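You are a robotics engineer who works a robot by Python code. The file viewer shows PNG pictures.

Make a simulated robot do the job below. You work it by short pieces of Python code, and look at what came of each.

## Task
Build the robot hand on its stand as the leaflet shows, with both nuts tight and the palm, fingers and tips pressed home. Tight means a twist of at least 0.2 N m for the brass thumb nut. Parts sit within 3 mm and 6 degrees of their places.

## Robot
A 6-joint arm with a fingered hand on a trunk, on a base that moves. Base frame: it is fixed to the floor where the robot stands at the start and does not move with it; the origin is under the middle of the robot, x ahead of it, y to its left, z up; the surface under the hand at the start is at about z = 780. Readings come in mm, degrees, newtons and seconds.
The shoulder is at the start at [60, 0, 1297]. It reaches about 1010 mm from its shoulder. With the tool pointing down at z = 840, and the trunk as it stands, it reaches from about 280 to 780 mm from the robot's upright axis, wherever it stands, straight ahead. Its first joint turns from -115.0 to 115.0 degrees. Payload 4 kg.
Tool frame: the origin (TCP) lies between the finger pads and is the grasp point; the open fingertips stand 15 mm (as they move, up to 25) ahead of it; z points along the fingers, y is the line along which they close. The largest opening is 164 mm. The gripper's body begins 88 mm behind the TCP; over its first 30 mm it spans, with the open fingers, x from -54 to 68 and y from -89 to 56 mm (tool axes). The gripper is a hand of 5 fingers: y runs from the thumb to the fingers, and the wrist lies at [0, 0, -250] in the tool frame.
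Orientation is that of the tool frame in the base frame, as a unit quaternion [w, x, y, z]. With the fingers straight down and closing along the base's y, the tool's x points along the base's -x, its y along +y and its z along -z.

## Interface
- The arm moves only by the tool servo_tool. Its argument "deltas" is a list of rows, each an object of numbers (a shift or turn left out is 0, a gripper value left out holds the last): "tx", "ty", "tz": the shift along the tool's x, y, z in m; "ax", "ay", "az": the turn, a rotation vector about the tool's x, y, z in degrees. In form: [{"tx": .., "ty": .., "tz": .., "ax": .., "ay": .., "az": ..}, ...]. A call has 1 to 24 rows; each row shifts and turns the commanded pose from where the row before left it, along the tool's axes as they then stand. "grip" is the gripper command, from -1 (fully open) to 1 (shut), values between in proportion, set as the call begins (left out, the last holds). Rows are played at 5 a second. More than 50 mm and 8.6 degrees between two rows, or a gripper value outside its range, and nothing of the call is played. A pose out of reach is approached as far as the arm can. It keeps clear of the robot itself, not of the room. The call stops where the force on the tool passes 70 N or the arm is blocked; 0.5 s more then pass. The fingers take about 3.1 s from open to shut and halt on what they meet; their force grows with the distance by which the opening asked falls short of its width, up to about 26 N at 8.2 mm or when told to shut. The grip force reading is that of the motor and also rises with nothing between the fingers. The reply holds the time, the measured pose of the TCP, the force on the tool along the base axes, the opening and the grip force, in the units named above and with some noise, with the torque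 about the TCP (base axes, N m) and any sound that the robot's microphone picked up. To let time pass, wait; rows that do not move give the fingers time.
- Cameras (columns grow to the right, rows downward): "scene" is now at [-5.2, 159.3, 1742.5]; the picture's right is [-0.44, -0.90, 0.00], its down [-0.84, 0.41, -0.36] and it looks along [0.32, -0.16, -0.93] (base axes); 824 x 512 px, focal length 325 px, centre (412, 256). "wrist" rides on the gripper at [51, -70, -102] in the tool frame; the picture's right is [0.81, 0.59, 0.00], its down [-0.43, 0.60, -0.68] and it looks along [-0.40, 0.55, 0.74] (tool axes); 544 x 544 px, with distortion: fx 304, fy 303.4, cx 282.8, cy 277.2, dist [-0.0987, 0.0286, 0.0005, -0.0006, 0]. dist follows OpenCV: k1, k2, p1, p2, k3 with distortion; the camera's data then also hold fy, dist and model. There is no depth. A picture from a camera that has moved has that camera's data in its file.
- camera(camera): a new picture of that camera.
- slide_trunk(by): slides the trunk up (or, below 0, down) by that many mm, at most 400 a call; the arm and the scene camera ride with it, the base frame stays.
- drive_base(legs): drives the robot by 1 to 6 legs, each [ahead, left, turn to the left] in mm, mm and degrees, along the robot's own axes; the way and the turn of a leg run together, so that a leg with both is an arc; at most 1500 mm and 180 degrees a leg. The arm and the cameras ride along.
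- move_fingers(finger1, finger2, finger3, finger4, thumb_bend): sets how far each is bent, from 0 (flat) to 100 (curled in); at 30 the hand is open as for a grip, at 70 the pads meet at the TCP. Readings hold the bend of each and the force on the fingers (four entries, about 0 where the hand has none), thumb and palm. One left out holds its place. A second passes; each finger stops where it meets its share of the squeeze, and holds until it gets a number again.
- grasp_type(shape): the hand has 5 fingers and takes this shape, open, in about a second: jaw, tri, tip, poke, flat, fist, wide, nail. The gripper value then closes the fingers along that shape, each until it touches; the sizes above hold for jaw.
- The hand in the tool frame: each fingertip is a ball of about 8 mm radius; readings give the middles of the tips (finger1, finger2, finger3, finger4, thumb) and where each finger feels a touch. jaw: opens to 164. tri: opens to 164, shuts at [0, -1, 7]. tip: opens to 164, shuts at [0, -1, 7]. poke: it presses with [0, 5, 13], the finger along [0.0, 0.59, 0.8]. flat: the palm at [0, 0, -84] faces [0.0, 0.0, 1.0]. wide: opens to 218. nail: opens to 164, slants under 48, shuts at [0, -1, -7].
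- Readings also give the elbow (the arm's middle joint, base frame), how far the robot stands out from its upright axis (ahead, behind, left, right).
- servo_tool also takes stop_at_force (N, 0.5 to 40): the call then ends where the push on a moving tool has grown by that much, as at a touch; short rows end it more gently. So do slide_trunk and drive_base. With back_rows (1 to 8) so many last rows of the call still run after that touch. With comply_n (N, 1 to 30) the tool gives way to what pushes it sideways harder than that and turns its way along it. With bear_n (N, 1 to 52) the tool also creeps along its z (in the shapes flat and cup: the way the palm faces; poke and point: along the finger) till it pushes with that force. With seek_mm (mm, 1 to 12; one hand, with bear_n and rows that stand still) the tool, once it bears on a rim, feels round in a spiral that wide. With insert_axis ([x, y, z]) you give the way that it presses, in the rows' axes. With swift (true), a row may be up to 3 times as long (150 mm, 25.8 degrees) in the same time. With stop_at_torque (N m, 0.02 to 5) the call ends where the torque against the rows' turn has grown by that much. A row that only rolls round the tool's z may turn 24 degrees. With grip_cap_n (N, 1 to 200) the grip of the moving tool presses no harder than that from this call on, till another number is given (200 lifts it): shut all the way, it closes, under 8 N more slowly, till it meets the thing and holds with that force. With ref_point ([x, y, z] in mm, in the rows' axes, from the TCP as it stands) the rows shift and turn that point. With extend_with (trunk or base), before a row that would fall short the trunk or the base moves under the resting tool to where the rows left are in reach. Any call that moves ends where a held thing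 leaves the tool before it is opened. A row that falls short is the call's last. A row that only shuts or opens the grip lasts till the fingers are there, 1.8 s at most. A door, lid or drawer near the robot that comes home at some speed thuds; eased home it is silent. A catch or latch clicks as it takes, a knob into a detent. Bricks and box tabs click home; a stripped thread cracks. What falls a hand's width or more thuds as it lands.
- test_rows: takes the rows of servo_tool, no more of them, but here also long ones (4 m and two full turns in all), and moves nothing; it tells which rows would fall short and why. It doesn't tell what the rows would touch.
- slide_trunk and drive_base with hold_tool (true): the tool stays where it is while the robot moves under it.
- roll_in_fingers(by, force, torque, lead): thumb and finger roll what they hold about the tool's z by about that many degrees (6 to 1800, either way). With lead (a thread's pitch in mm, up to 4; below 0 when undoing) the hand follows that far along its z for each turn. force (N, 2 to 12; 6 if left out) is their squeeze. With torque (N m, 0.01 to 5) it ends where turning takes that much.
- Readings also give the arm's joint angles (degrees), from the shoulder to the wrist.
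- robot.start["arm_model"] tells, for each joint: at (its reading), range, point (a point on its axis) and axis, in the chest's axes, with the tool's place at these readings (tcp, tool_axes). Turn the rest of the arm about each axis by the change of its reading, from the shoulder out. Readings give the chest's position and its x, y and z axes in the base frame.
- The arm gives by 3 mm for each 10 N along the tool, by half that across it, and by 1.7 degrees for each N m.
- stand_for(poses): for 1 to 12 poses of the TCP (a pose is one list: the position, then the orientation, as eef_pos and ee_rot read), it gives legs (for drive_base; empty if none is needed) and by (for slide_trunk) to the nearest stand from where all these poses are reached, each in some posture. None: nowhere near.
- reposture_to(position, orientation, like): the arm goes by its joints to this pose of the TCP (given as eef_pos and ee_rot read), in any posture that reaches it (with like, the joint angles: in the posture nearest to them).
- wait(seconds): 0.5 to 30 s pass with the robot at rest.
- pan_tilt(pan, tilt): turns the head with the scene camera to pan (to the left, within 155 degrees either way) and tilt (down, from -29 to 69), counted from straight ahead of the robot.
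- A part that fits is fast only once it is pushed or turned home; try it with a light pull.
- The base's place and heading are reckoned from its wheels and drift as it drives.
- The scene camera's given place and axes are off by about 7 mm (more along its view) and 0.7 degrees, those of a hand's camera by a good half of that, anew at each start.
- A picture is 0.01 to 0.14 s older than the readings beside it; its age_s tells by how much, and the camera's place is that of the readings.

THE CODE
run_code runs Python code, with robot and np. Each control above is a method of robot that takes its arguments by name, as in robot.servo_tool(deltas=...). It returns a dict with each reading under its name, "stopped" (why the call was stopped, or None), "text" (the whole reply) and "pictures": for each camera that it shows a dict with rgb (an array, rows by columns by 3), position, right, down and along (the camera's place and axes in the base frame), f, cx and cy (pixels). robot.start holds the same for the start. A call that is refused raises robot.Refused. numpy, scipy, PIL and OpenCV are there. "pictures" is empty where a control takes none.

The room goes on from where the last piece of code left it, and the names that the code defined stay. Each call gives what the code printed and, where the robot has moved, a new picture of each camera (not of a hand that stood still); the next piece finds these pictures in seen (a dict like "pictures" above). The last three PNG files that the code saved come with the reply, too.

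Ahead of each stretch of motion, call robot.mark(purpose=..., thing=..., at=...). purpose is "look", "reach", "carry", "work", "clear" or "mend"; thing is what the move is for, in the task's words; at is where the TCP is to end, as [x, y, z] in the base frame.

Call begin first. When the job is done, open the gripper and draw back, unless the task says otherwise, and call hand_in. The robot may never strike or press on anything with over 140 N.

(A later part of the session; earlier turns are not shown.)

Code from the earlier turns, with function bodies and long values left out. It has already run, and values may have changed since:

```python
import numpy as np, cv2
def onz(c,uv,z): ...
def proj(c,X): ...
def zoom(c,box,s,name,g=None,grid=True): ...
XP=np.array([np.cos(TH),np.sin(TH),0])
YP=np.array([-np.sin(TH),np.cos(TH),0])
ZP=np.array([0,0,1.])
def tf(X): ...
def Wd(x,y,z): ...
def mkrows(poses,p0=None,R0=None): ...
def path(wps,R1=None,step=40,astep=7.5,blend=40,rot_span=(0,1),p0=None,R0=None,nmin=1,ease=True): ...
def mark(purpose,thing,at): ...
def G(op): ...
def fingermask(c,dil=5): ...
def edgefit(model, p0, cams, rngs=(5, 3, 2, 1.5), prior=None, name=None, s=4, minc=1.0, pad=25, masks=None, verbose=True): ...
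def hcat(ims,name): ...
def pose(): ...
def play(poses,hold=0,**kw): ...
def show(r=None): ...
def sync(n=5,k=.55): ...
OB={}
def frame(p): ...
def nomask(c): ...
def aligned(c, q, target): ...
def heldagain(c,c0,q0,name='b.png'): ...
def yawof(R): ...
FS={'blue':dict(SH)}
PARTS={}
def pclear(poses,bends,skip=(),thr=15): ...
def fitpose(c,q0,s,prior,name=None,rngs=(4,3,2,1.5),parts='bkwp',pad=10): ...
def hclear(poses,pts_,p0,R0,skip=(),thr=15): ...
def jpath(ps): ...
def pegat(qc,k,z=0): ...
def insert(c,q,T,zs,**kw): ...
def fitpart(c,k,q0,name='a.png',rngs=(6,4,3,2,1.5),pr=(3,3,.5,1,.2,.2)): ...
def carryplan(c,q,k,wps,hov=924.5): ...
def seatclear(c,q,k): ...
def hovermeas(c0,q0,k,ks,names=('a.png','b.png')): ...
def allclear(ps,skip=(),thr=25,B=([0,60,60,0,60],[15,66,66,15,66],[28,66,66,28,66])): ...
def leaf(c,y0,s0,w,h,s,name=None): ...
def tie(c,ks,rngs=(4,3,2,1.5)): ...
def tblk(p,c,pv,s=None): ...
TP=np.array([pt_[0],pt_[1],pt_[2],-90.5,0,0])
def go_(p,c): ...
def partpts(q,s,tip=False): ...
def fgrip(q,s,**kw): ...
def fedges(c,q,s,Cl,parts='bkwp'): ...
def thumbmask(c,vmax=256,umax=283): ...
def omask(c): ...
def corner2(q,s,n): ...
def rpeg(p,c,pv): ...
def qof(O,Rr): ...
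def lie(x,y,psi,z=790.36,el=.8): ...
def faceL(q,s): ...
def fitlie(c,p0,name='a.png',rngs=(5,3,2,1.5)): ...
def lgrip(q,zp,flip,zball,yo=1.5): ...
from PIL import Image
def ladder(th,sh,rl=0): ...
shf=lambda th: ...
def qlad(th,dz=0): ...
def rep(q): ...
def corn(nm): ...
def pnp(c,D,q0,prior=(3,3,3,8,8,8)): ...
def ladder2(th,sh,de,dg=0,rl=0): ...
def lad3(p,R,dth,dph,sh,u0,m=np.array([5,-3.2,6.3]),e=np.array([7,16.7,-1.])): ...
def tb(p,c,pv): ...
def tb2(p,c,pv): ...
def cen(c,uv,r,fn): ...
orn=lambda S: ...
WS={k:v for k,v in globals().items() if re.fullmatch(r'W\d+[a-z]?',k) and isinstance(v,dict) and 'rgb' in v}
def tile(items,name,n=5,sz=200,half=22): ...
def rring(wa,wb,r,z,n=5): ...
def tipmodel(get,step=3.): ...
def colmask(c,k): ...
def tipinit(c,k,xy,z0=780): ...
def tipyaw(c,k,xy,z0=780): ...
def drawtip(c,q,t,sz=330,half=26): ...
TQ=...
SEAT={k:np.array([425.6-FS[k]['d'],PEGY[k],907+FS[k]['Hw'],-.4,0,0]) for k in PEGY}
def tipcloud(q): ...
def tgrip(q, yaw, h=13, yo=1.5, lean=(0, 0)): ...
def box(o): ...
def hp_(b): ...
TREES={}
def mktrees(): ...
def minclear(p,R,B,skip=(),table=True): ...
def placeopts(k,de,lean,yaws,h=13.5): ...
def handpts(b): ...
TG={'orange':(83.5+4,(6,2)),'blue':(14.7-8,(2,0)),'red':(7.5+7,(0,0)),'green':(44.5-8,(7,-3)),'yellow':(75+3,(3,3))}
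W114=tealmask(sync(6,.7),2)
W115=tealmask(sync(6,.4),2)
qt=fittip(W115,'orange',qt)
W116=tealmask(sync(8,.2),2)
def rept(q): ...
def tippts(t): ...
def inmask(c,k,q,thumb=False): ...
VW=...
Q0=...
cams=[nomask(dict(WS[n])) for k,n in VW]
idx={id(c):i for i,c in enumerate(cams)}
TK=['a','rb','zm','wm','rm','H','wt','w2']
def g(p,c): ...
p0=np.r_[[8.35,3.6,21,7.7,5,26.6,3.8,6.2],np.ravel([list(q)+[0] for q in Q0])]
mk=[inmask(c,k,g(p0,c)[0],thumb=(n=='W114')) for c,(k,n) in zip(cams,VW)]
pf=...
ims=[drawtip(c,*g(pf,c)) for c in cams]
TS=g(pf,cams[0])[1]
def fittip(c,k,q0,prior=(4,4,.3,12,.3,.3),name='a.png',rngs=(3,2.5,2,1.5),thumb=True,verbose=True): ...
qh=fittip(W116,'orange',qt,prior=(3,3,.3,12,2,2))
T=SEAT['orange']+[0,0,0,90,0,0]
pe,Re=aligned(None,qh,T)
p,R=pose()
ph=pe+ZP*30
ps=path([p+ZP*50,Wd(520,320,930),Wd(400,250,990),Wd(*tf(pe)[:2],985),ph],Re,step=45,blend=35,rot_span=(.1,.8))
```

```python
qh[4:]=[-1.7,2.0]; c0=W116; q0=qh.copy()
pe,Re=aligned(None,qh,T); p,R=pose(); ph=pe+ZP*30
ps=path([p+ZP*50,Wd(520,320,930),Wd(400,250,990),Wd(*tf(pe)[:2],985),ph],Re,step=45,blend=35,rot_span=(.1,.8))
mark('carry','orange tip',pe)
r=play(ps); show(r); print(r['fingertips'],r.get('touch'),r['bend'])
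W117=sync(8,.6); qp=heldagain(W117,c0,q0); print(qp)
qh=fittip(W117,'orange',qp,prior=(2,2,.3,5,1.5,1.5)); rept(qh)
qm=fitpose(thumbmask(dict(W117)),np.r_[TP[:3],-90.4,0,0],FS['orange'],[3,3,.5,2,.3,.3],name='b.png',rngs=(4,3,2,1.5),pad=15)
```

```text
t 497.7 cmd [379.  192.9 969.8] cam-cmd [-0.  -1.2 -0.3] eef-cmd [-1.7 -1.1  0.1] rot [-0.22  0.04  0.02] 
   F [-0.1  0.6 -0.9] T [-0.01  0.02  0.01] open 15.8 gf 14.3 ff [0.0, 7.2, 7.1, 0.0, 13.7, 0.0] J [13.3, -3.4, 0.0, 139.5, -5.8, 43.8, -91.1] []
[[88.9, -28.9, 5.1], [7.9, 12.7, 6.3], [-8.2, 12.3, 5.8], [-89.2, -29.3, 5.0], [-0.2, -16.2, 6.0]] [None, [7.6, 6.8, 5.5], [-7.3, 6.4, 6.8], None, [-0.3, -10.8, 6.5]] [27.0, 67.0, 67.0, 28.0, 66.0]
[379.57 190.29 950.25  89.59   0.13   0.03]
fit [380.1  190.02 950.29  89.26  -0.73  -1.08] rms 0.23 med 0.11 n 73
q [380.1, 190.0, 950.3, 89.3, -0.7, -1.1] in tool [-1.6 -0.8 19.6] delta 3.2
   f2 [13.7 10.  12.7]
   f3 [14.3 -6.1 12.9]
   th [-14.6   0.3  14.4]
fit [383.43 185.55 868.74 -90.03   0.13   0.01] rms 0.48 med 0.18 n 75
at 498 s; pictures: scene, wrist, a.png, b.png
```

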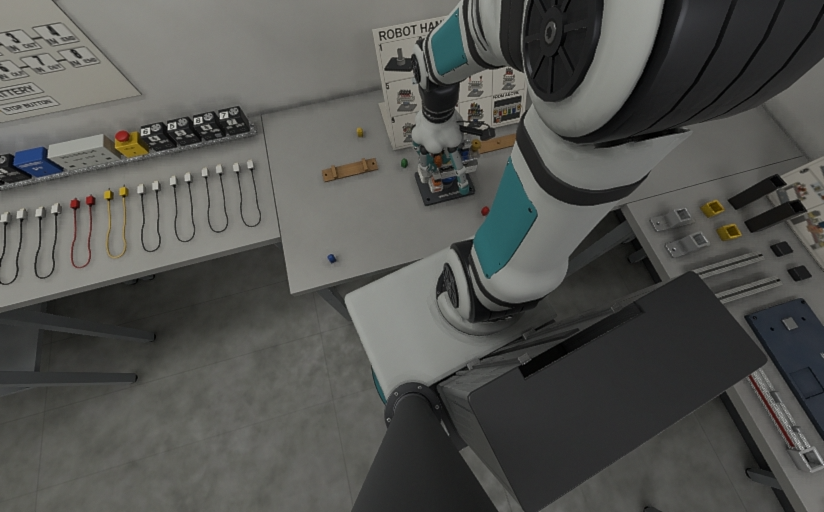

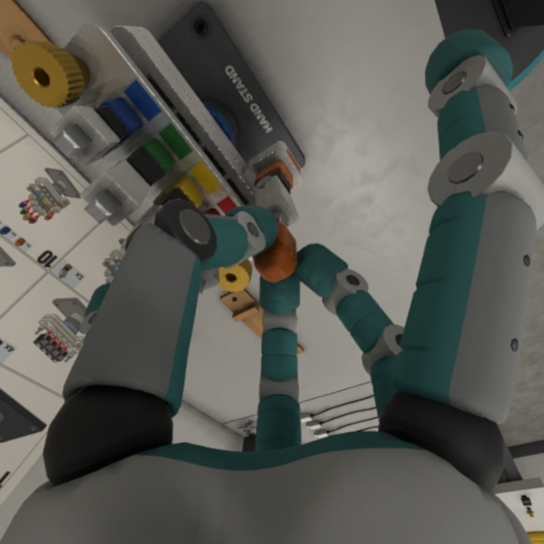

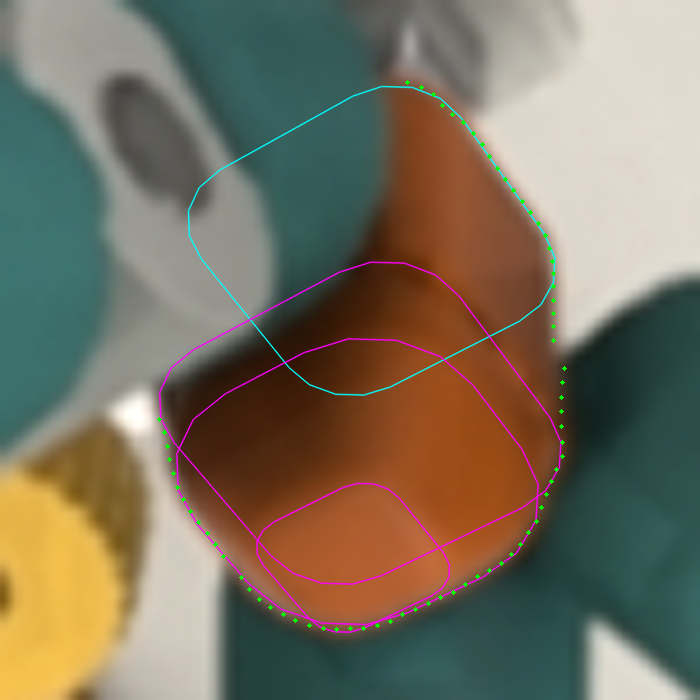

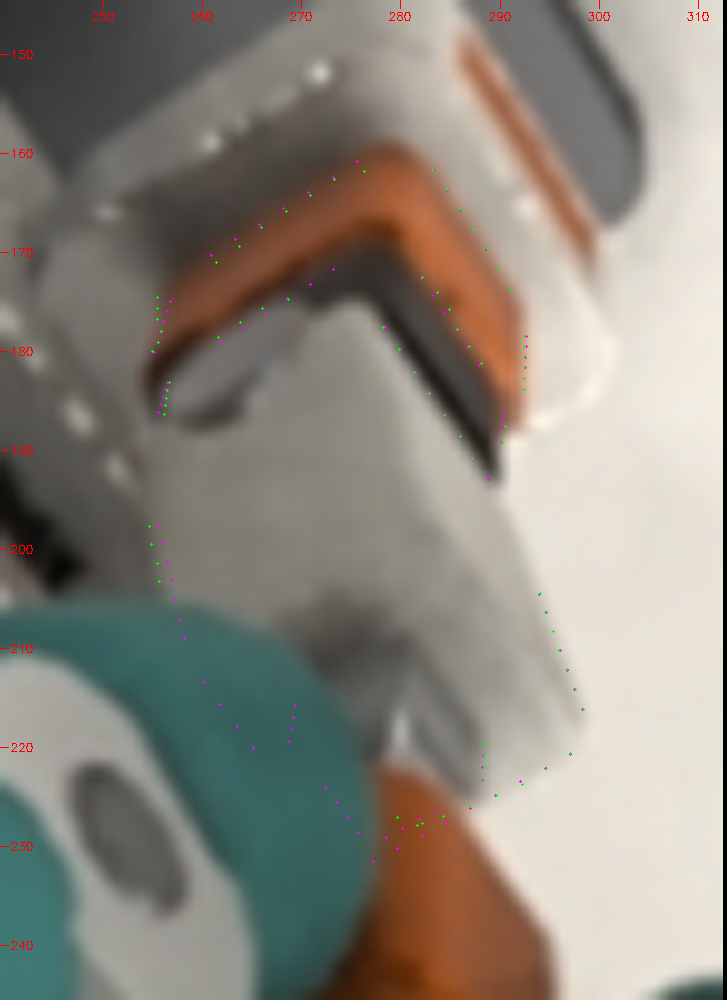

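```python
PFN={0:lambda S:np.clip(((S[...,2]-S[...,0])/(S.sum(2)/3+1)-.35)/.7,0,1),1:lambda S:np.clip(((S[...,1]-S[...,0])/(S.sum(2)/3+1)-.15)/.6,0,1)}
for k in(0,1):
    m=cen(W117,proj(W117,Wd(408.7,140.8+(k-1.5)*24.82,907)),20,PFN[k]); print(k,m.round(1),tf(onz(W117,m,907)).round(2))
def seatof(qm,k):
    f=FS[k]; O,Rr=frame(qm); return np.r_[tf(O+Rr@np.array([-f['d'],f.get('db',0),f['Hw']])),qm[3:]]
def drawseat(c,S,k,name,half=30,ss=14):
    O,Rr=frame(S); f=FS[k]; u,v=proj(c,O).astype(int); im=zoom(c,(u-half,v-half,u+half,v+half),ss,None)
    for wa,wb,z,col in((f['wa'],f['wb'],0,(255,0,255)),(f['hp'],f['hp'],0,(0,255,255)),(3,3,f['Hp'],(255,255,0))):
        U=(proj(c,O+np.array([[wa,wb,z],[wa,-wb,z],[-wa,-wb,z],[-wa,wb,z]])@Rr.T)-[u-half,v-half]+.5)*ss; cv2.polylines(im,[np.round(U*16).astype(np.int32)],True,col,1,cv2.LINE_AA,4)
    Image.fromarray(im).save(name)
S1=seatof(qm,'orange'); print(S1); drawseat(W117,S1,'orange','a.png')
```

```text
0 [142.  100.6] [408.49 103.69 907.  ]
1 [174.9 141.2] [408.72 128.45 907.  ]
[381.08 191.88 920.36 -90.03   0.13   0.01]
at 498 s; pictures: a.png
```

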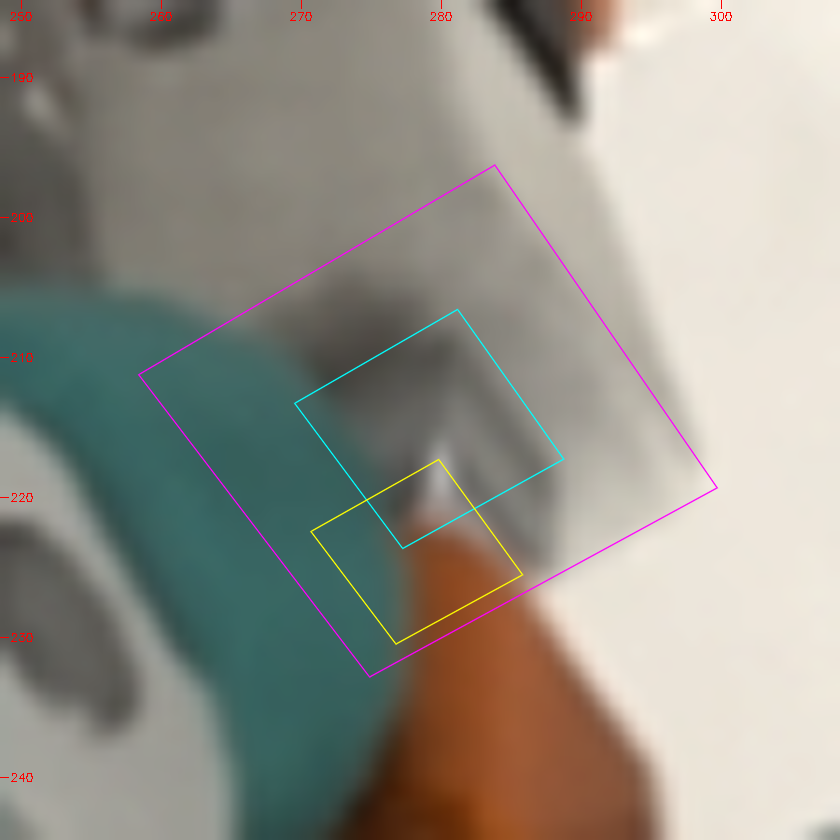

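```python
qh=fittip(W117,'orange',np.r_[qh[:4],-.2,-.6],prior=(2,2,.3,5,.05,.05),name=None)
T=np.r_[381.05,191.95,920.35,89.8,0,0]
mark('work','orange tip',aligned(None,qh,T)[0])
r=insert(W117,qh,T,[25,19,14,11,8.5,6.5,4.5,2.5,.5,-1.5,-3.3,-5],stop_at_force=8); print(r.get('touch'))
W118=sync(6,0); zoom(W118,(210,170,340,300),7,'a.png');
```

```text
fit [380.01 190.18 950.29  88.82  -0.2   -0.6 ] rms 0.28 med 0.19 n 72
t 500.2 cmd [379.7 193.9 945.3] cam-cmd [-0.5  0.6 -0.2] eef-cmd [-1.1  0.4  0.2] rot [ 0.24 -0.07 -0.05] 
   F [0.8 1.8 1.2] T [ 0.03 -0.05  0.02] open 15.6 gf 13.5 ff [0.0, 8.3, 8.1, 0.1, 14.7, 0.0] J [12.9, 0.4, 0.0, 139.9, -6.2, 40.1, -91.1] ["stopped in row 10: the force on the tool changed by as much as was asked; the commanded pose now lies on the row's line, as far along as the tool got"]
  height over seat 5.4 meas 5.4 [[8.9, 12.6, 5.8], [-8.7, 11.0, 5.8]] [-0.2, -16.2, 6.0]
[None, [7.1, 6.9, 6.0], [-7.4, 5.0, 7.3], None, [0.0, -11.1, 6.1]]
at 500 s; pictures: scene, wrist, a.png
```

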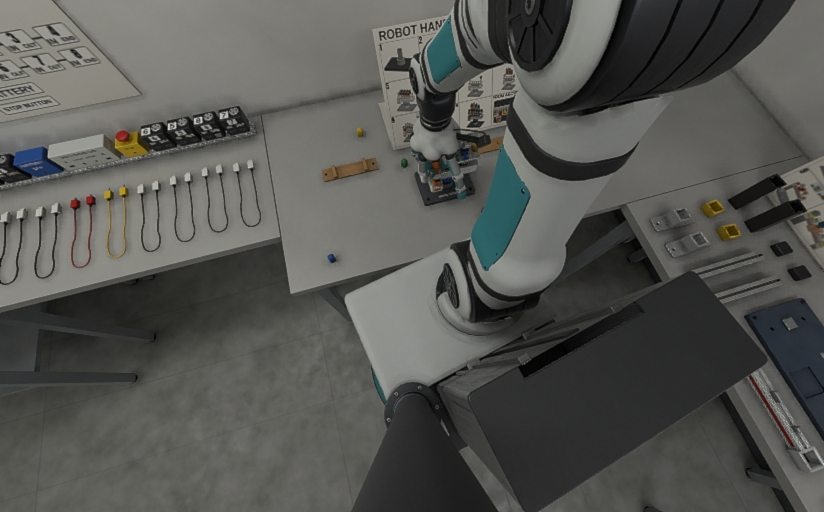

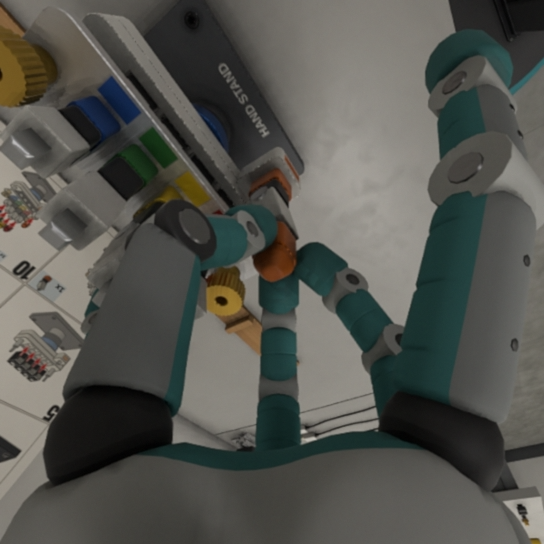

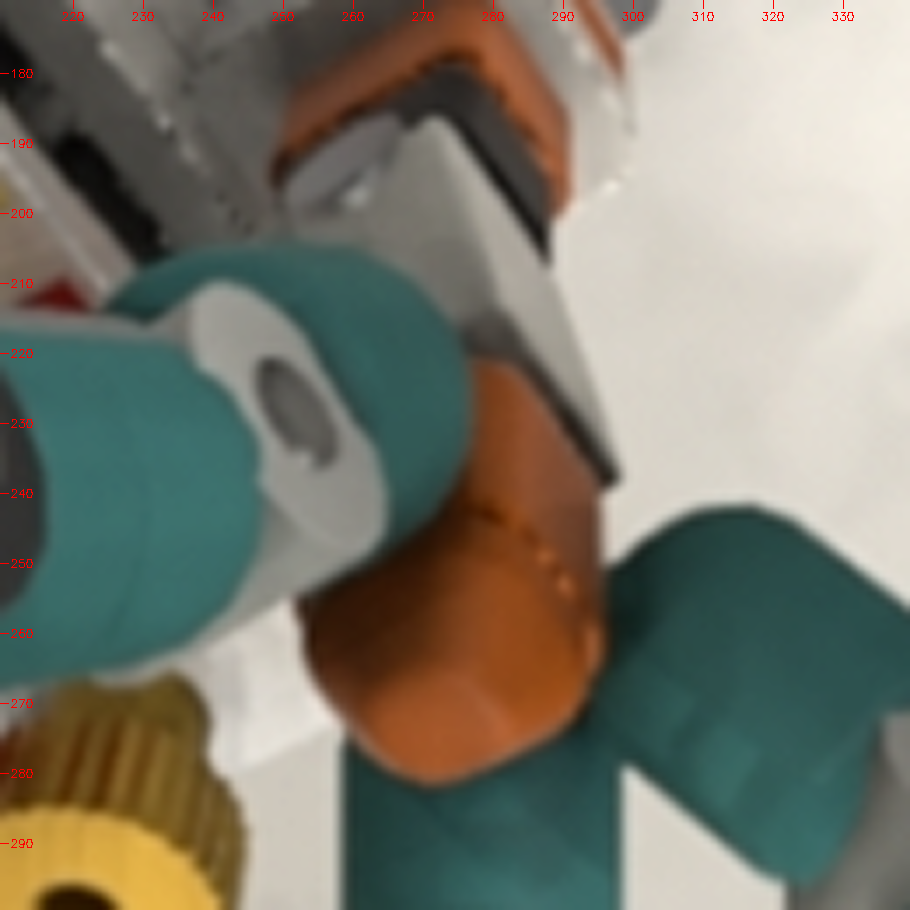

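```python
qp=heldagain(W118,W117,qh); print(qp)
q2=fittip(W118,'orange',qp,prior=(2,2,.3,5,1.5,1.5)); rept(q2)
qm2=fitpose(thumbmask(dict(W118)),qm,FS['orange'],[3,3,.5,2,.3,.3],name='b.png',rngs=(3,2,1.5),pad=15,parts='bkw'); S2=seatof(qm2,'orange'); print(S2)
for k in(0,1):
    m=cen(W118,proj(W118,Wd(408.7,140.8+(k-1.5)*24.82,907)),24,PFN[k]); print(k,m.round(1),tf(onz(W118,m,907)).round(2))
drawseat(W118,S2,'orange','c.png')
```

```text
[381.05 191.95 925.8   89.8   -0.     0.  ]
fit [380.57 190.95 925.9   88.75  -1.26   1.72] rms 0.26 med 0.11 n 70
q [380.6, 190.9, 925.9, 88.7, -1.3, 1.7] in tool [-1.  -1.7 19.5] delta 4.8
   f2 [14.  11.3 12.9]
   f3 [13.9 -6.4 13.3]
   th [-13.9  -0.1  14.2]
fit [383.15 185.12 868.52 -90.36   0.71   0.03] rms 0.52 med 0.28 n 62
[380.86 190.94 920.2  -90.36   0.71   0.03]
0 [118.8 100.5] [407.83 103.16 907.  ]
1 [157.5 147.5] [408.11 127.75 907.  ]
at 500 s; pictures: a.png, b.png, c.png
```

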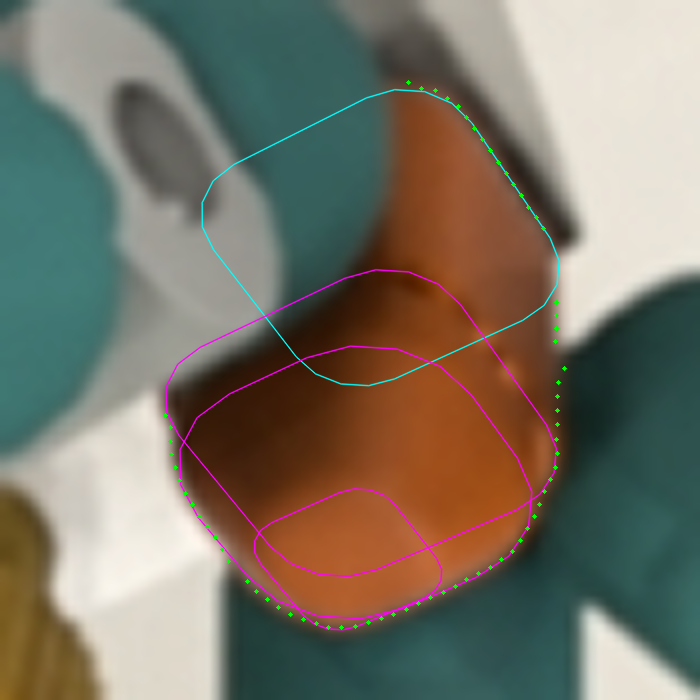

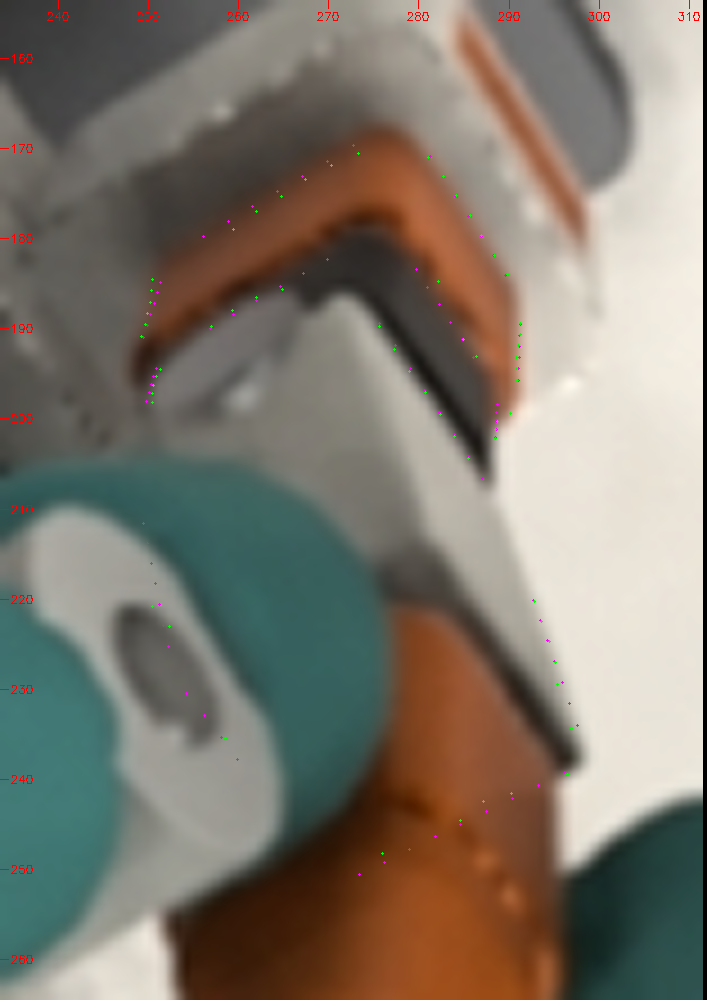

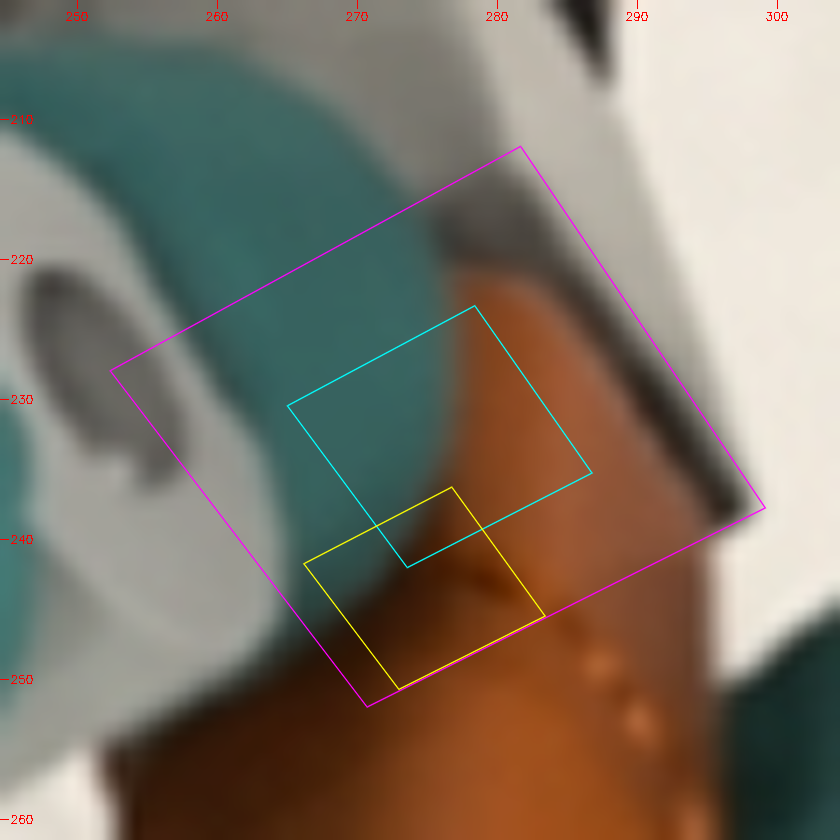

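```python
p,R=pose(); p1=p+YP*.3+XP*.1
r=play([(p1-ZP*z,R) for z in(1.5,3,4.5,6,7.5,9,10.5,12)],stop_at_force=14); show(r); print(r.get('touch'),r['fingertips'])
W119=sync(6,0); zoom(W119,(210,170,340,300),7,'a.png');
```

```text
t 502.6 cmd [379.8 194.2 939.8] cam-cmd [ 0.2  1.4 -0.9] eef-cmd [-0.5 -0.7  0.9] rot [ 0.3  -0.19 -0.11] 
   F [-1.7  0.8  3.4] T [ 0.02  0.02 -0.01] open 16.5 gf 14.3 ff [0.0, 8.0, 8.3, 0.1, 15.4, 0.0] J [12.7, 1.2, 0.0, 140.0, -6.4, 39.1, -90.8] ['heard: snap', "stopped in row 8: the force on the tool changed by as much as was asked; the commanded pose now lies on the row's line, as far along as the tool got"]
[None, [5.7, 6.0, 6.0], [-8.1, 4.9, 6.1], None, [0.0, -10.8, 6.5]] [[88.9, -28.9, 5.1], [8.9, 11.4, 5.7], [-8.7, 11.0, 5.8], [-89.2, -29.3, 5.0], [-0.2, -16.2, 6.0]]
at 503 s; pictures: scene, wrist, a.png
```

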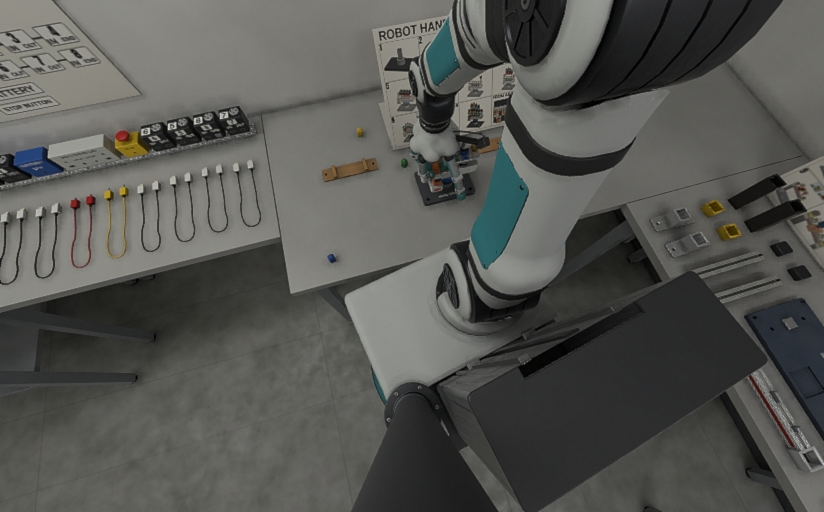

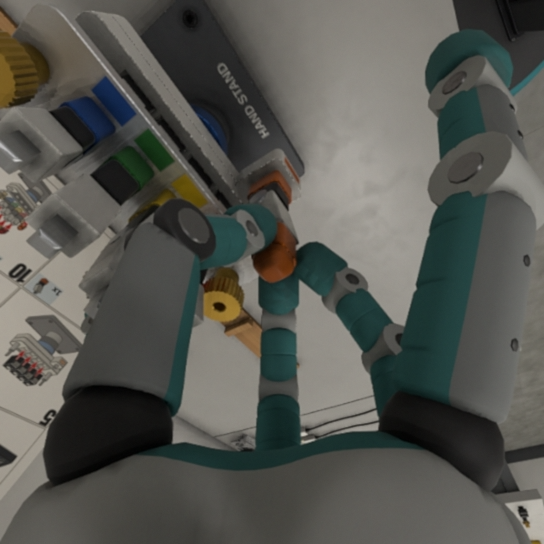

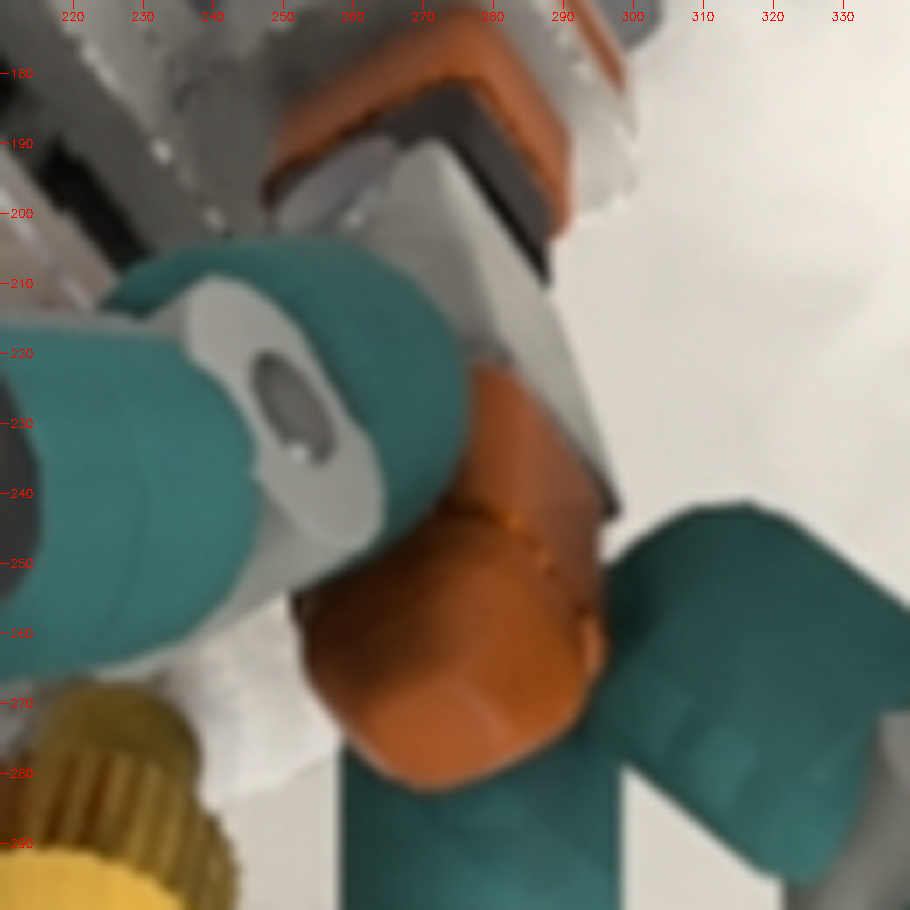

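```python
PARTS['t_orange']=tipcloud(SEAT['orange']); mktrees()
BO=([0,62,62,0,62],[20,64,64,20,64])
p,R=pose(); pg,Rg=tgrip(TQ['blue'],TG['blue'][0],13.5,lean=TG['blue'][1]); ph=pg-Rg[:,2]*34
w2=p-R[:,2]*42
ps1=path([w2,Wd(355,290,975),Wd(288,480,890),ph],Rg,step=45,blend=30,rot_span=(.2,.92))
print(len(ps1),[tf(a).round().tolist() for a,b in ps1])
print(allclear([(p,R)]+ps1,thr=20,B=BO)); print(pclear(ps1,[0,62,62,0,62],thr=12)); print(jpath(ps1)[::2])
print(robot.test_rows(deltas=mkrows(ps1))['text'][:400])
```

```text
18 [[380.0, 195.0, 948.0], [380.0, 197.0, 968.0], [375.0, 216.0, 980.0], [368.0, 240.0, 979.0], [362.0, 264.0, 977.0], [355.0, 287.0, 973.0], [348.0, 309.0, 966.0], [341.0, 331.0, 957.0], [333.0, 352.0, 947.0], [326.0, 373.0, 938.0], [318.0, 395.0, 928.0], [311.0, 416.0, 919.0], [303.0, 438.0, 909.0], [296.0, 459.0, 899.0], [290.0, 477.0, 884.0], [287.0, 486.0, 862.0], [287.0, 490.0, 842.0], [287.0, 492.0, 834.0]]
{'t_orange': (0.1, 'f5.2'), 'm_orange': (5.8, 'f5.2'), 'nut1': (9.5, 'f3.2'), 'm_yellow': (12.4, 'f5.1'), 'tip_blue': (14.2, 'f3.2'), 'm_green': (14.6, 'f5.1'), 'm_red': (16.5, 'f5.2'), 'cover': (17.4, 'f3.2')}
{'t_orange': (4.4, 'f5.2', [380.0, 195.0, 948.0])}
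[[13, 1, 139, -6, 41, -91], [9, -4, 139, -5, 46, -88], [0, -5, 140, -5, 46, -73], [-8, -4, 141, -4, 45, -51], [-15, 0, 141, -2, 42, -30], [-23, 3, 140, -1, 39, -9], [-29, 8, 139, 1, 36, 12], [-35, 14, 136, 2, 32, 31], [-37, 21, 135, 3, 26, 38]]
every row is in reach
fingertips at the last pose, as now bent (base frame): [[348.0, 523.0, 827.0], [383.0, 440.0, 825.0], [382.0, 423.0, 825.0], [336.0, 345.0, 828.0], [355.0, 433.0, 826.0]]
at 503 s; pictures: scene, wrist
```

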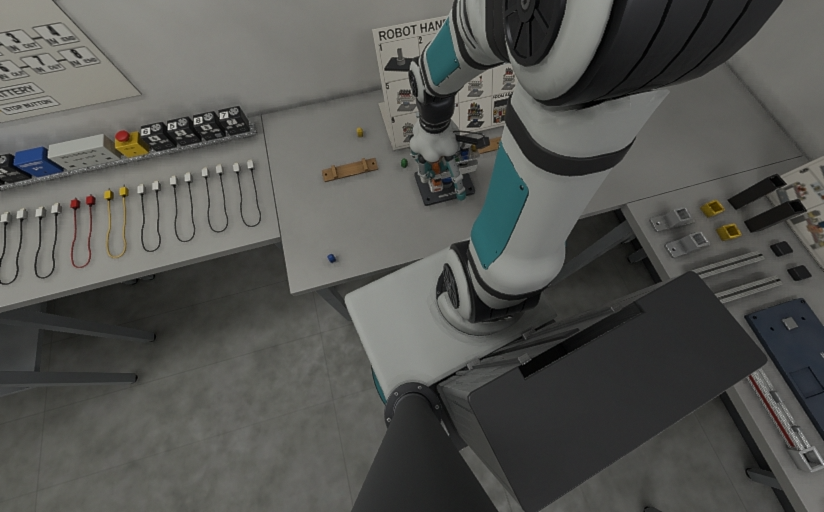

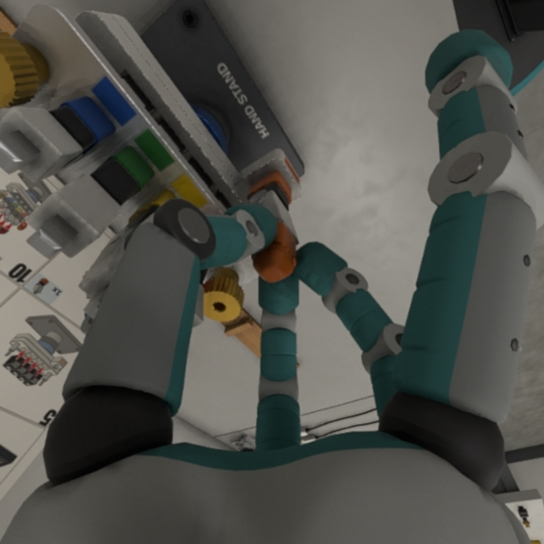

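```python
mark('clear','orange tip',w2)
r=play([],1,grip=G(32)); print(r['opening'],r['finger forces'],r['bend'])
mark('reach','blue tip',pg)
ps1=path([w2,Wd(355,290,975),Wd(288,480,890),ph],Rg,step=45,astep=8.3,blend=30,rot_span=(.16,.95))
print(len(ps1),allclear(ps1,thr=15,B=BO[:1]))
r=play(ps1); show(r)
W120=sync(6,.75)
xy=tipinit(W120,'blue',TQ['blue'][:2]); print(xy)
qt=fittip(W120,'blue',np.r_[xy+[.5,0],TQ['blue'][2:]])
```

```text
32.4 [0.0, 0.1, 0.0, 0.0, 0.1, 0.0] [0.0, 62.0, 62.0, 0.0, 62.0]
15 {'t_orange': (4.8, 'f5.2'), 'nut1': (13.7, 'f3.2'), 'm_yellow': (13.9, 'f5.1'), 'm_orange': (14.6, 'f5.2')}
t 508.4 cmd [287.  492.2 833.9] cam-cmd [-0.1  2.2 -2.4] eef-cmd [-0.8  0.8 -2.4] rot [-0.21 -0.27  0.1 ] 
   F [ 0.5 -0.6 -0.4] T [ 0.03 -0.   -0.02] open 32.4 gf 0.1 ff [0.0, 0.0, 0.0, 0.0, 0.1, 0.0] J [-37.4, 22.4, 0.0, 134.8, 2.5, 24.1, 39.1] []
[283.37 493.8 ]
fit [283.51 492.48 779.89  14.56  -0.07  -0.09] rms 0.34 med 0.19 n 67
at 508 s; pictures: scene, wrist, a.png
```

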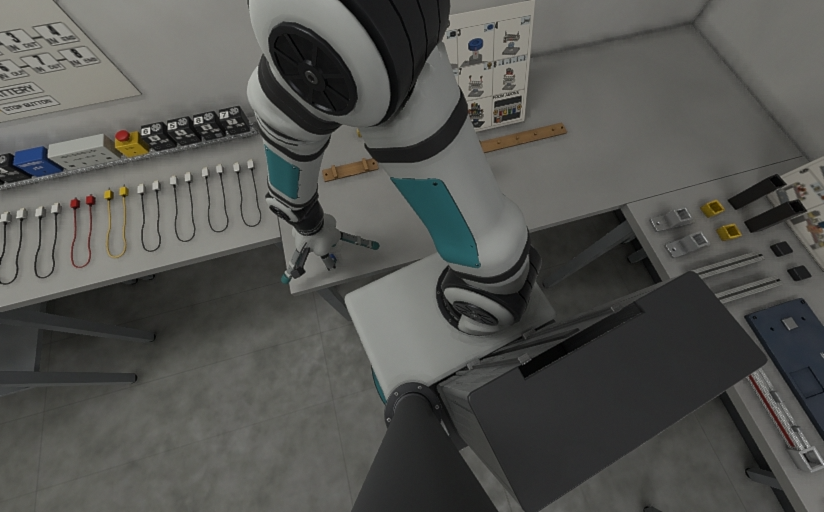

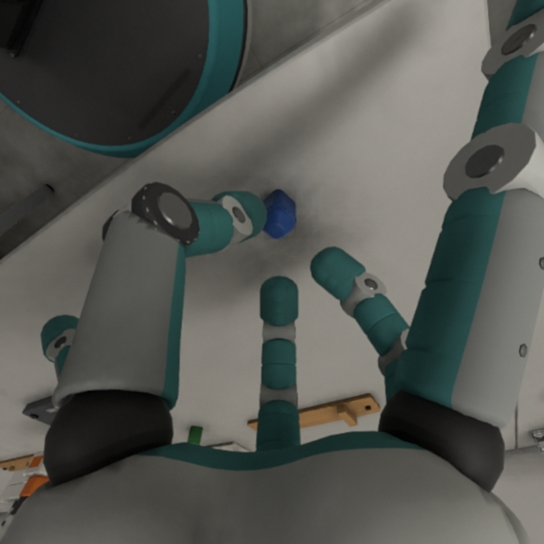

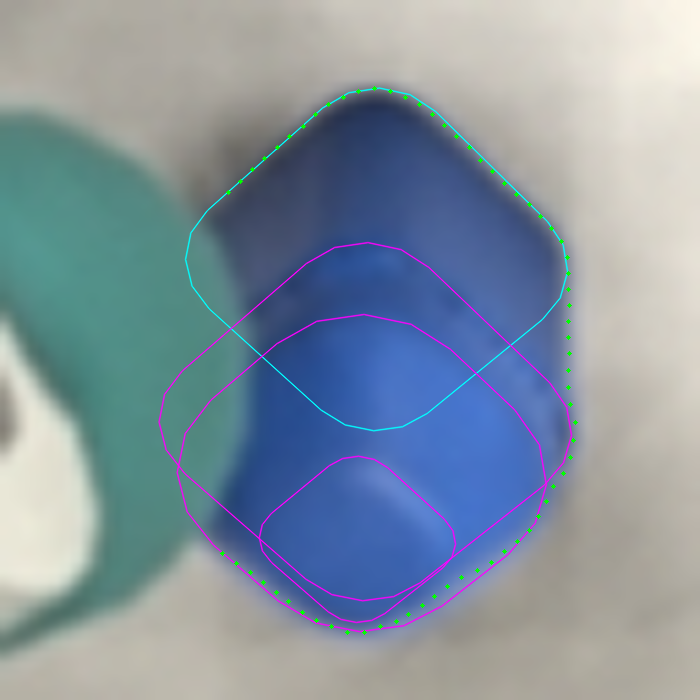

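```python
def picktip(k,qt,de,lean,xo=0,cap=16,h=13.5):
    pg,Rg=tgrip(qt,qt[3]+de,h,lean=lean); pg=pg-Rg[:,0]*xo
    mark('reach',k+' tip',pg)
    r=play(path([pg-Rg[:,2]*18,pg],Rg,step=14,blend=8,nmin=4,rot_span=(0,.5))); show(r)
    c=sync(6,.45); q=fittip(c,k,qt,name='b.png')
    pg2,_=tgrip(q,qt[3]+de,h,lean=lean); pg2=pg2-Rg[:,0]*xo; d=pg2-pose()[0]; print('corr',tf(d).round(1))
    assert np.linalg.norm(d)<3.5
    r=play([(pg2,Rg)],hold=4,grip=1,grip_cap_n=cap); show(r); print(r['fingertips'],r.get('touch'),r['bend'])
    c2=sync(8,.2); qh=fittip(c2,k,q,prior=(3,3,.3,12,1.5,1.5)); rept(qh); return c,c2,qh
W121,W122,qh=picktip('blue',qt,-8,(2,0),xo=.5)
```

```text
t 509.5 cmd [285.3 492.2 799.8] cam-cmd [ 1.1  0.2 -0.3] eef-cmd [-1.1  0.5  0.3] rot [-0.22 -0.27 -0.13] 
   F [ 0.6 -0.4  0.7] T [ 0.01 -0.02  0.  ] open 32.4 gf 0.0 ff [0.0, 0.1, 0.0, 0.1, 0.0, 0.0] J [-37.5, 27.8, 0.0, 134.3, 3.1, 19.4, 38.4] []
fit [283.6  492.95 780.09  15.1   -0.07   0.05] rms 0.48 med 0.21 n 90
corr [0.1 0.3 0.2]
t 511.0 cmd [285.4 492.7 800. ] cam-cmd [-1.2  0.9 -2.2] eef-cmd [-0.2 -0.5 -0.7] rot [ 0.1   0.42 -0.1 ] 
   F [-0.5 -0.2  0.8] T [-0.    0.01 -0.01] open 13.9 gf 11.0 ff [0.0, 5.3, 6.8, 0.2, 10.9, 0.0] J [-37.0, 27.8, 0.0, 134.3, 5.1, 19.1, 36.0] ['mean force: [0.02, -0.16, 0.42]']
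[[105.9, -35.4, -4.7], [7.2, 12.5, 6.7], [-8.2, 12.3, 6.9], [-108.1, -34.9, -6.3], [-0.2, -15.1, 6.7]] [None, [7.9, 6.2, 7.4], [-4.6, 7.9, 5.9], None, [0.8, -9.4, 5.3]] [12.0, 67.0, 66.0, 10.0, 66.0]
fit [283.41 495.04 780.11  15.03   3.99   1.28] rms 0.57 med 0.3 n 78
q [283.4, 495.0, 780.1, 15.0, 4.0, 1.3] in tool [ 2.5 -0.9 19.7] delta -8.5
   f2 [14.3  3.5 12.3]
   f3 [ 11.8 -11.7  13.2]
   th [-14.1   0.3  13.4]
at 511 s; pictures: scene, wrist, b.png, a.png
```

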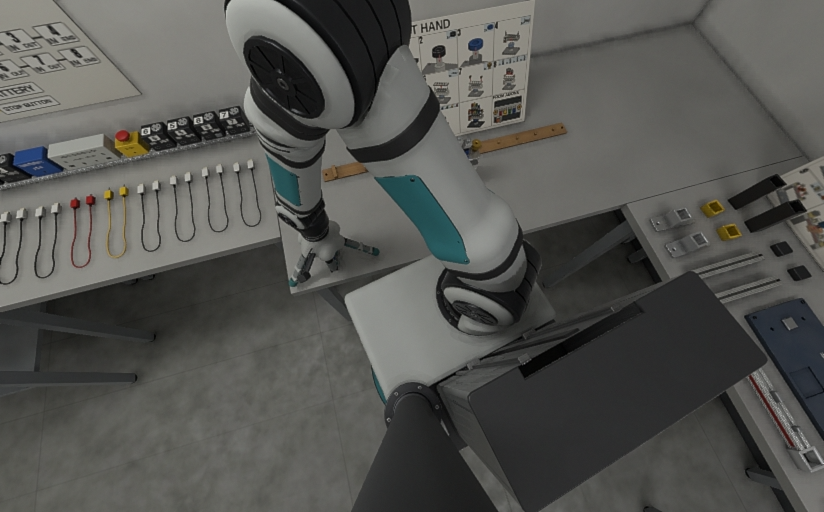

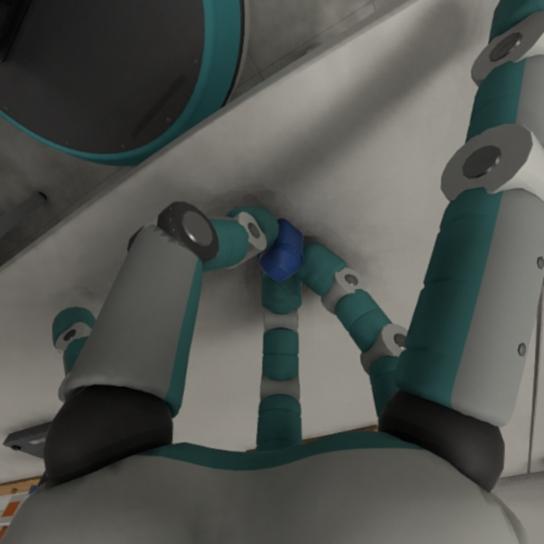

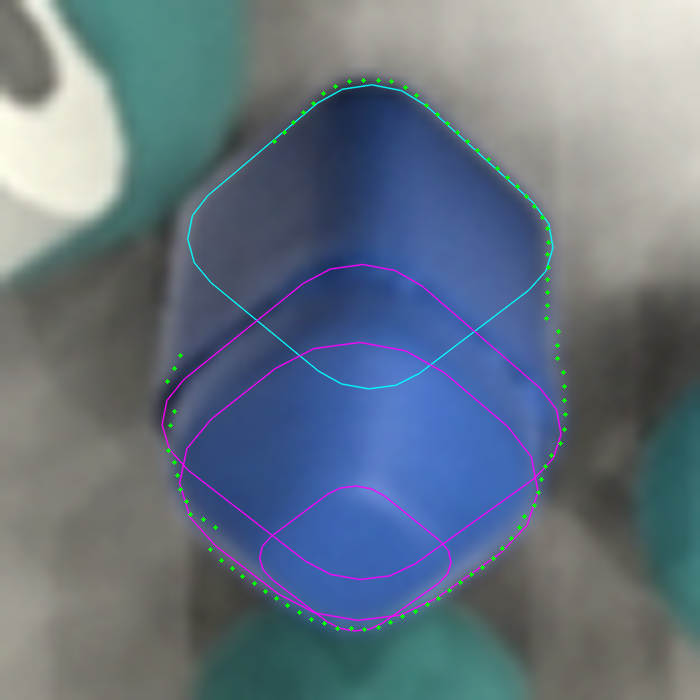

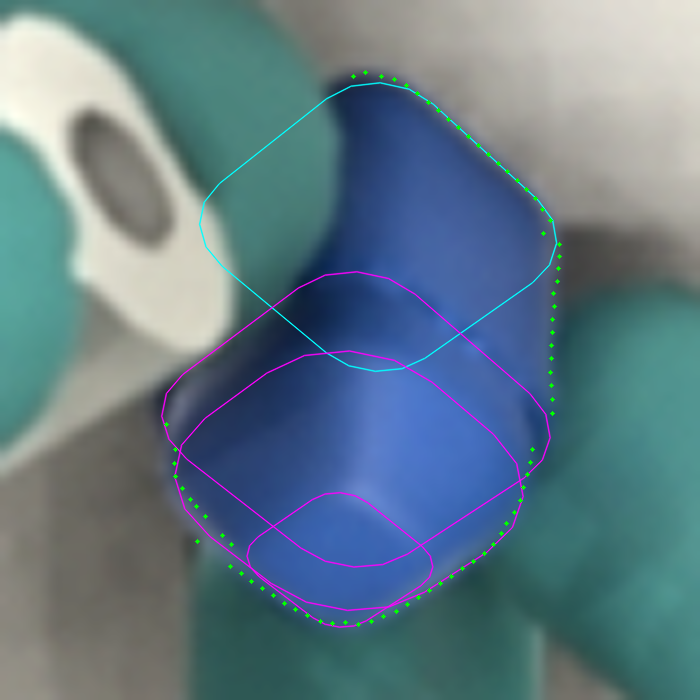

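```python
OB.pop('tip_blue',None)
BH=([15,67,67,15,66],[28,67,67,28,66])
T=SEAT['blue'].copy(); pe,Re=aligned(None,qh,T); p,R=pose(); ph=pe+ZP*30
ps=path([p+ZP*60+XP*10,Wd(375,370,1005),Wd(410,240,1030),Wd(*tf(pe)[:2],1030),ph],Re,step=46,blend=45,rot_span=(.1,.8))
print(len(ps),tf(pe).round(1),yawof(Re),allclear(ps,thr=22,B=BH))
print('end',minclear(pe,Re,([28,67,67,28,66],[20,67,67,20,66]),skip=('m_blue',),table=False)[:4])
print('held',hclear(ps,tipcloud(qh),p,R,thr=25)); print(jpath(ps)[::3],jpath(ps)[-1])
```

```text
14 [418.8 101.6 974.1] -8.971313496237858 {'m_red': (13.8, 'f1.2'), 'm_green': (17.6, 'f2.2')}
end [('m_red', (-2.4, 'f1.2')), ('m_green', (3.1, 'f2.2')), ('t_orange', (16.6, 'f1.2')), ('m_yellow', (17.5, 'f1.1'))]
held {'m_yellow': (23.6, [416.0, 144.0, 1030.0]), 'm_green': (14.3, [419.0, 102.0, 1004.0]), 'm_blue': (20.6, [419.0, 102.0, 1004.0])}
[[-37, 26, 134, 4, 22, 37], [-28, 9, 135, 1, 38, 34], [-12, -2, 131, -2, 53, 26], [8, -3, 129, -4, 56, 13], [26, 1, 126, -5, 54, -3]] [26, 3, 127, -5, 51, -3]
at 511 s; pictures: none, as the robot has not moved
```

```python
def f1clear(pe,Re,b=28):
    H,rad,nm=hp_([b,67,67,b,66]); i=[j for j,n in enumerate(nm) if n=='f1.2']; X=pe+H[i]@Re.T; d,j=TREES['m_red'].query(X); m=(d-rad[i]).argmin(); return (d-rad[i]).round(1),tf(X[m]).round(0),tf(PARTS['m_red'][j[m]]).round(0)
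for dy,tx in((0,0),(2,0),(0,2),(2,2),(3,2),(3,4)):
    a,b=aligned(None,qh,T+[0,0,0,dy,tx,0]); print(dy,tx,f1clear(a,b),minclear(a,b,([28,67,67,28,66],),skip=('m_blue',),table=False)[:2])
print(f1clear(pe,Re,21),f1clear(pe,Re,24))
```

```text
0 0 (array([ 4.1,  2.5,  1.7, -0.3, -2.2, -2.4, -0.8]), array([404., 191., 967.]), array([409., 186., 966.])) [('m_red', (-2.4, 'f1.2')), ('m_green', (3.1, 'f2.2'))]
2 0 (array([ 5.8,  4.3,  3.5,  1.1, -0.4, -0.4,  1.1]), array([401., 190., 967.]), array([409., 186., 966.])) [('m_red', (-0.4, 'f1.2')), ('m_green', (2.5, 'f2.2'))]
0 2 (array([ 5.6,  3.9,  2.4,  1.9, -0.4, -1.9, -1.6]), array([404., 190., 970.]), array([409., 186., 966.])) [('m_red', (-1.9, 'f1.2')), ('m_green', (3.6, 'f2.2'))]
2 2 (array([ 7.2,  5.6,  4.3,  3.3,  1.1, -0. ,  0.3]), array([401., 190., 970.]), array([409., 186., 966.])) [('m_red', (-0.0, 'f1.2')), ('m_green', (3.0, 'f2.2'))]
3 2 (array([8.1, 6.6, 5.4, 4. , 2.1, 1.1, 1.5]), array([400., 190., 970.]), array([409., 186., 966.])) [('m_red', (1.1, 'f1.2')), ('m_green', (2.7, 'f2.2'))]
3 4 (array([9.8, 8. , 6.5, 5.6, 4. , 2.2, 1.6]), array([399., 190., 969.]), array([409., 186., 966.])) [('m_red', (1.6, 'f1.2')), ('m_green', (3.2, 'f2.2'))]
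(array([8.4, 7.2, 6.7, 5.2, 4. , 3.8, 4.7]), array([403., 197., 970.]), array([409., 186., 966.])) (array([6.5, 5.1, 4.5, 2.8, 1.3, 1. , 2.1]), array([404., 194., 969.]), array([409., 186., 966.]))
at 511 s; pictures: none, as the robot has not moved
```

```python
r=play([],3,grip=G(9)); show(r); print(r['fingertips'],r.get('touch'),r['bend'])
```

```text
t 511.9 cmd [285.2 492.7 799.7] cam-cmd [-0.9  0.8 -1.9] eef-cmd [ 0.  -0.5 -0.3] rot [ 0.08  0.33 -0.08] 
   F [0.5 0.8 0.5] T [-0.    0.01  0.  ] open 14.0 gf 11.3 ff [0.0, 5.0, 7.3, 0.0, 11.2, 0.0] J [-37.0, 27.8, 0.0, 134.3, 5.1, 19.1, 36.1] ['mean force: [-0.02, -0.09, 0.17]']
[[95.4, -30.7, 3.3], [7.2, 12.5, 6.7], [-8.3, 11.2, 6.7], [-100.0, -31.8, 1.5], [-0.2, -15.1, 6.7]] [None, [6.2, 6.5, 5.8], [-5.0, 7.7, 7.1], None, [1.3, -10.4, 6.2]] [21.0, 67.0, 66.0, 17.0, 66.0]
at 512 s; pictures: scene, wrist
```

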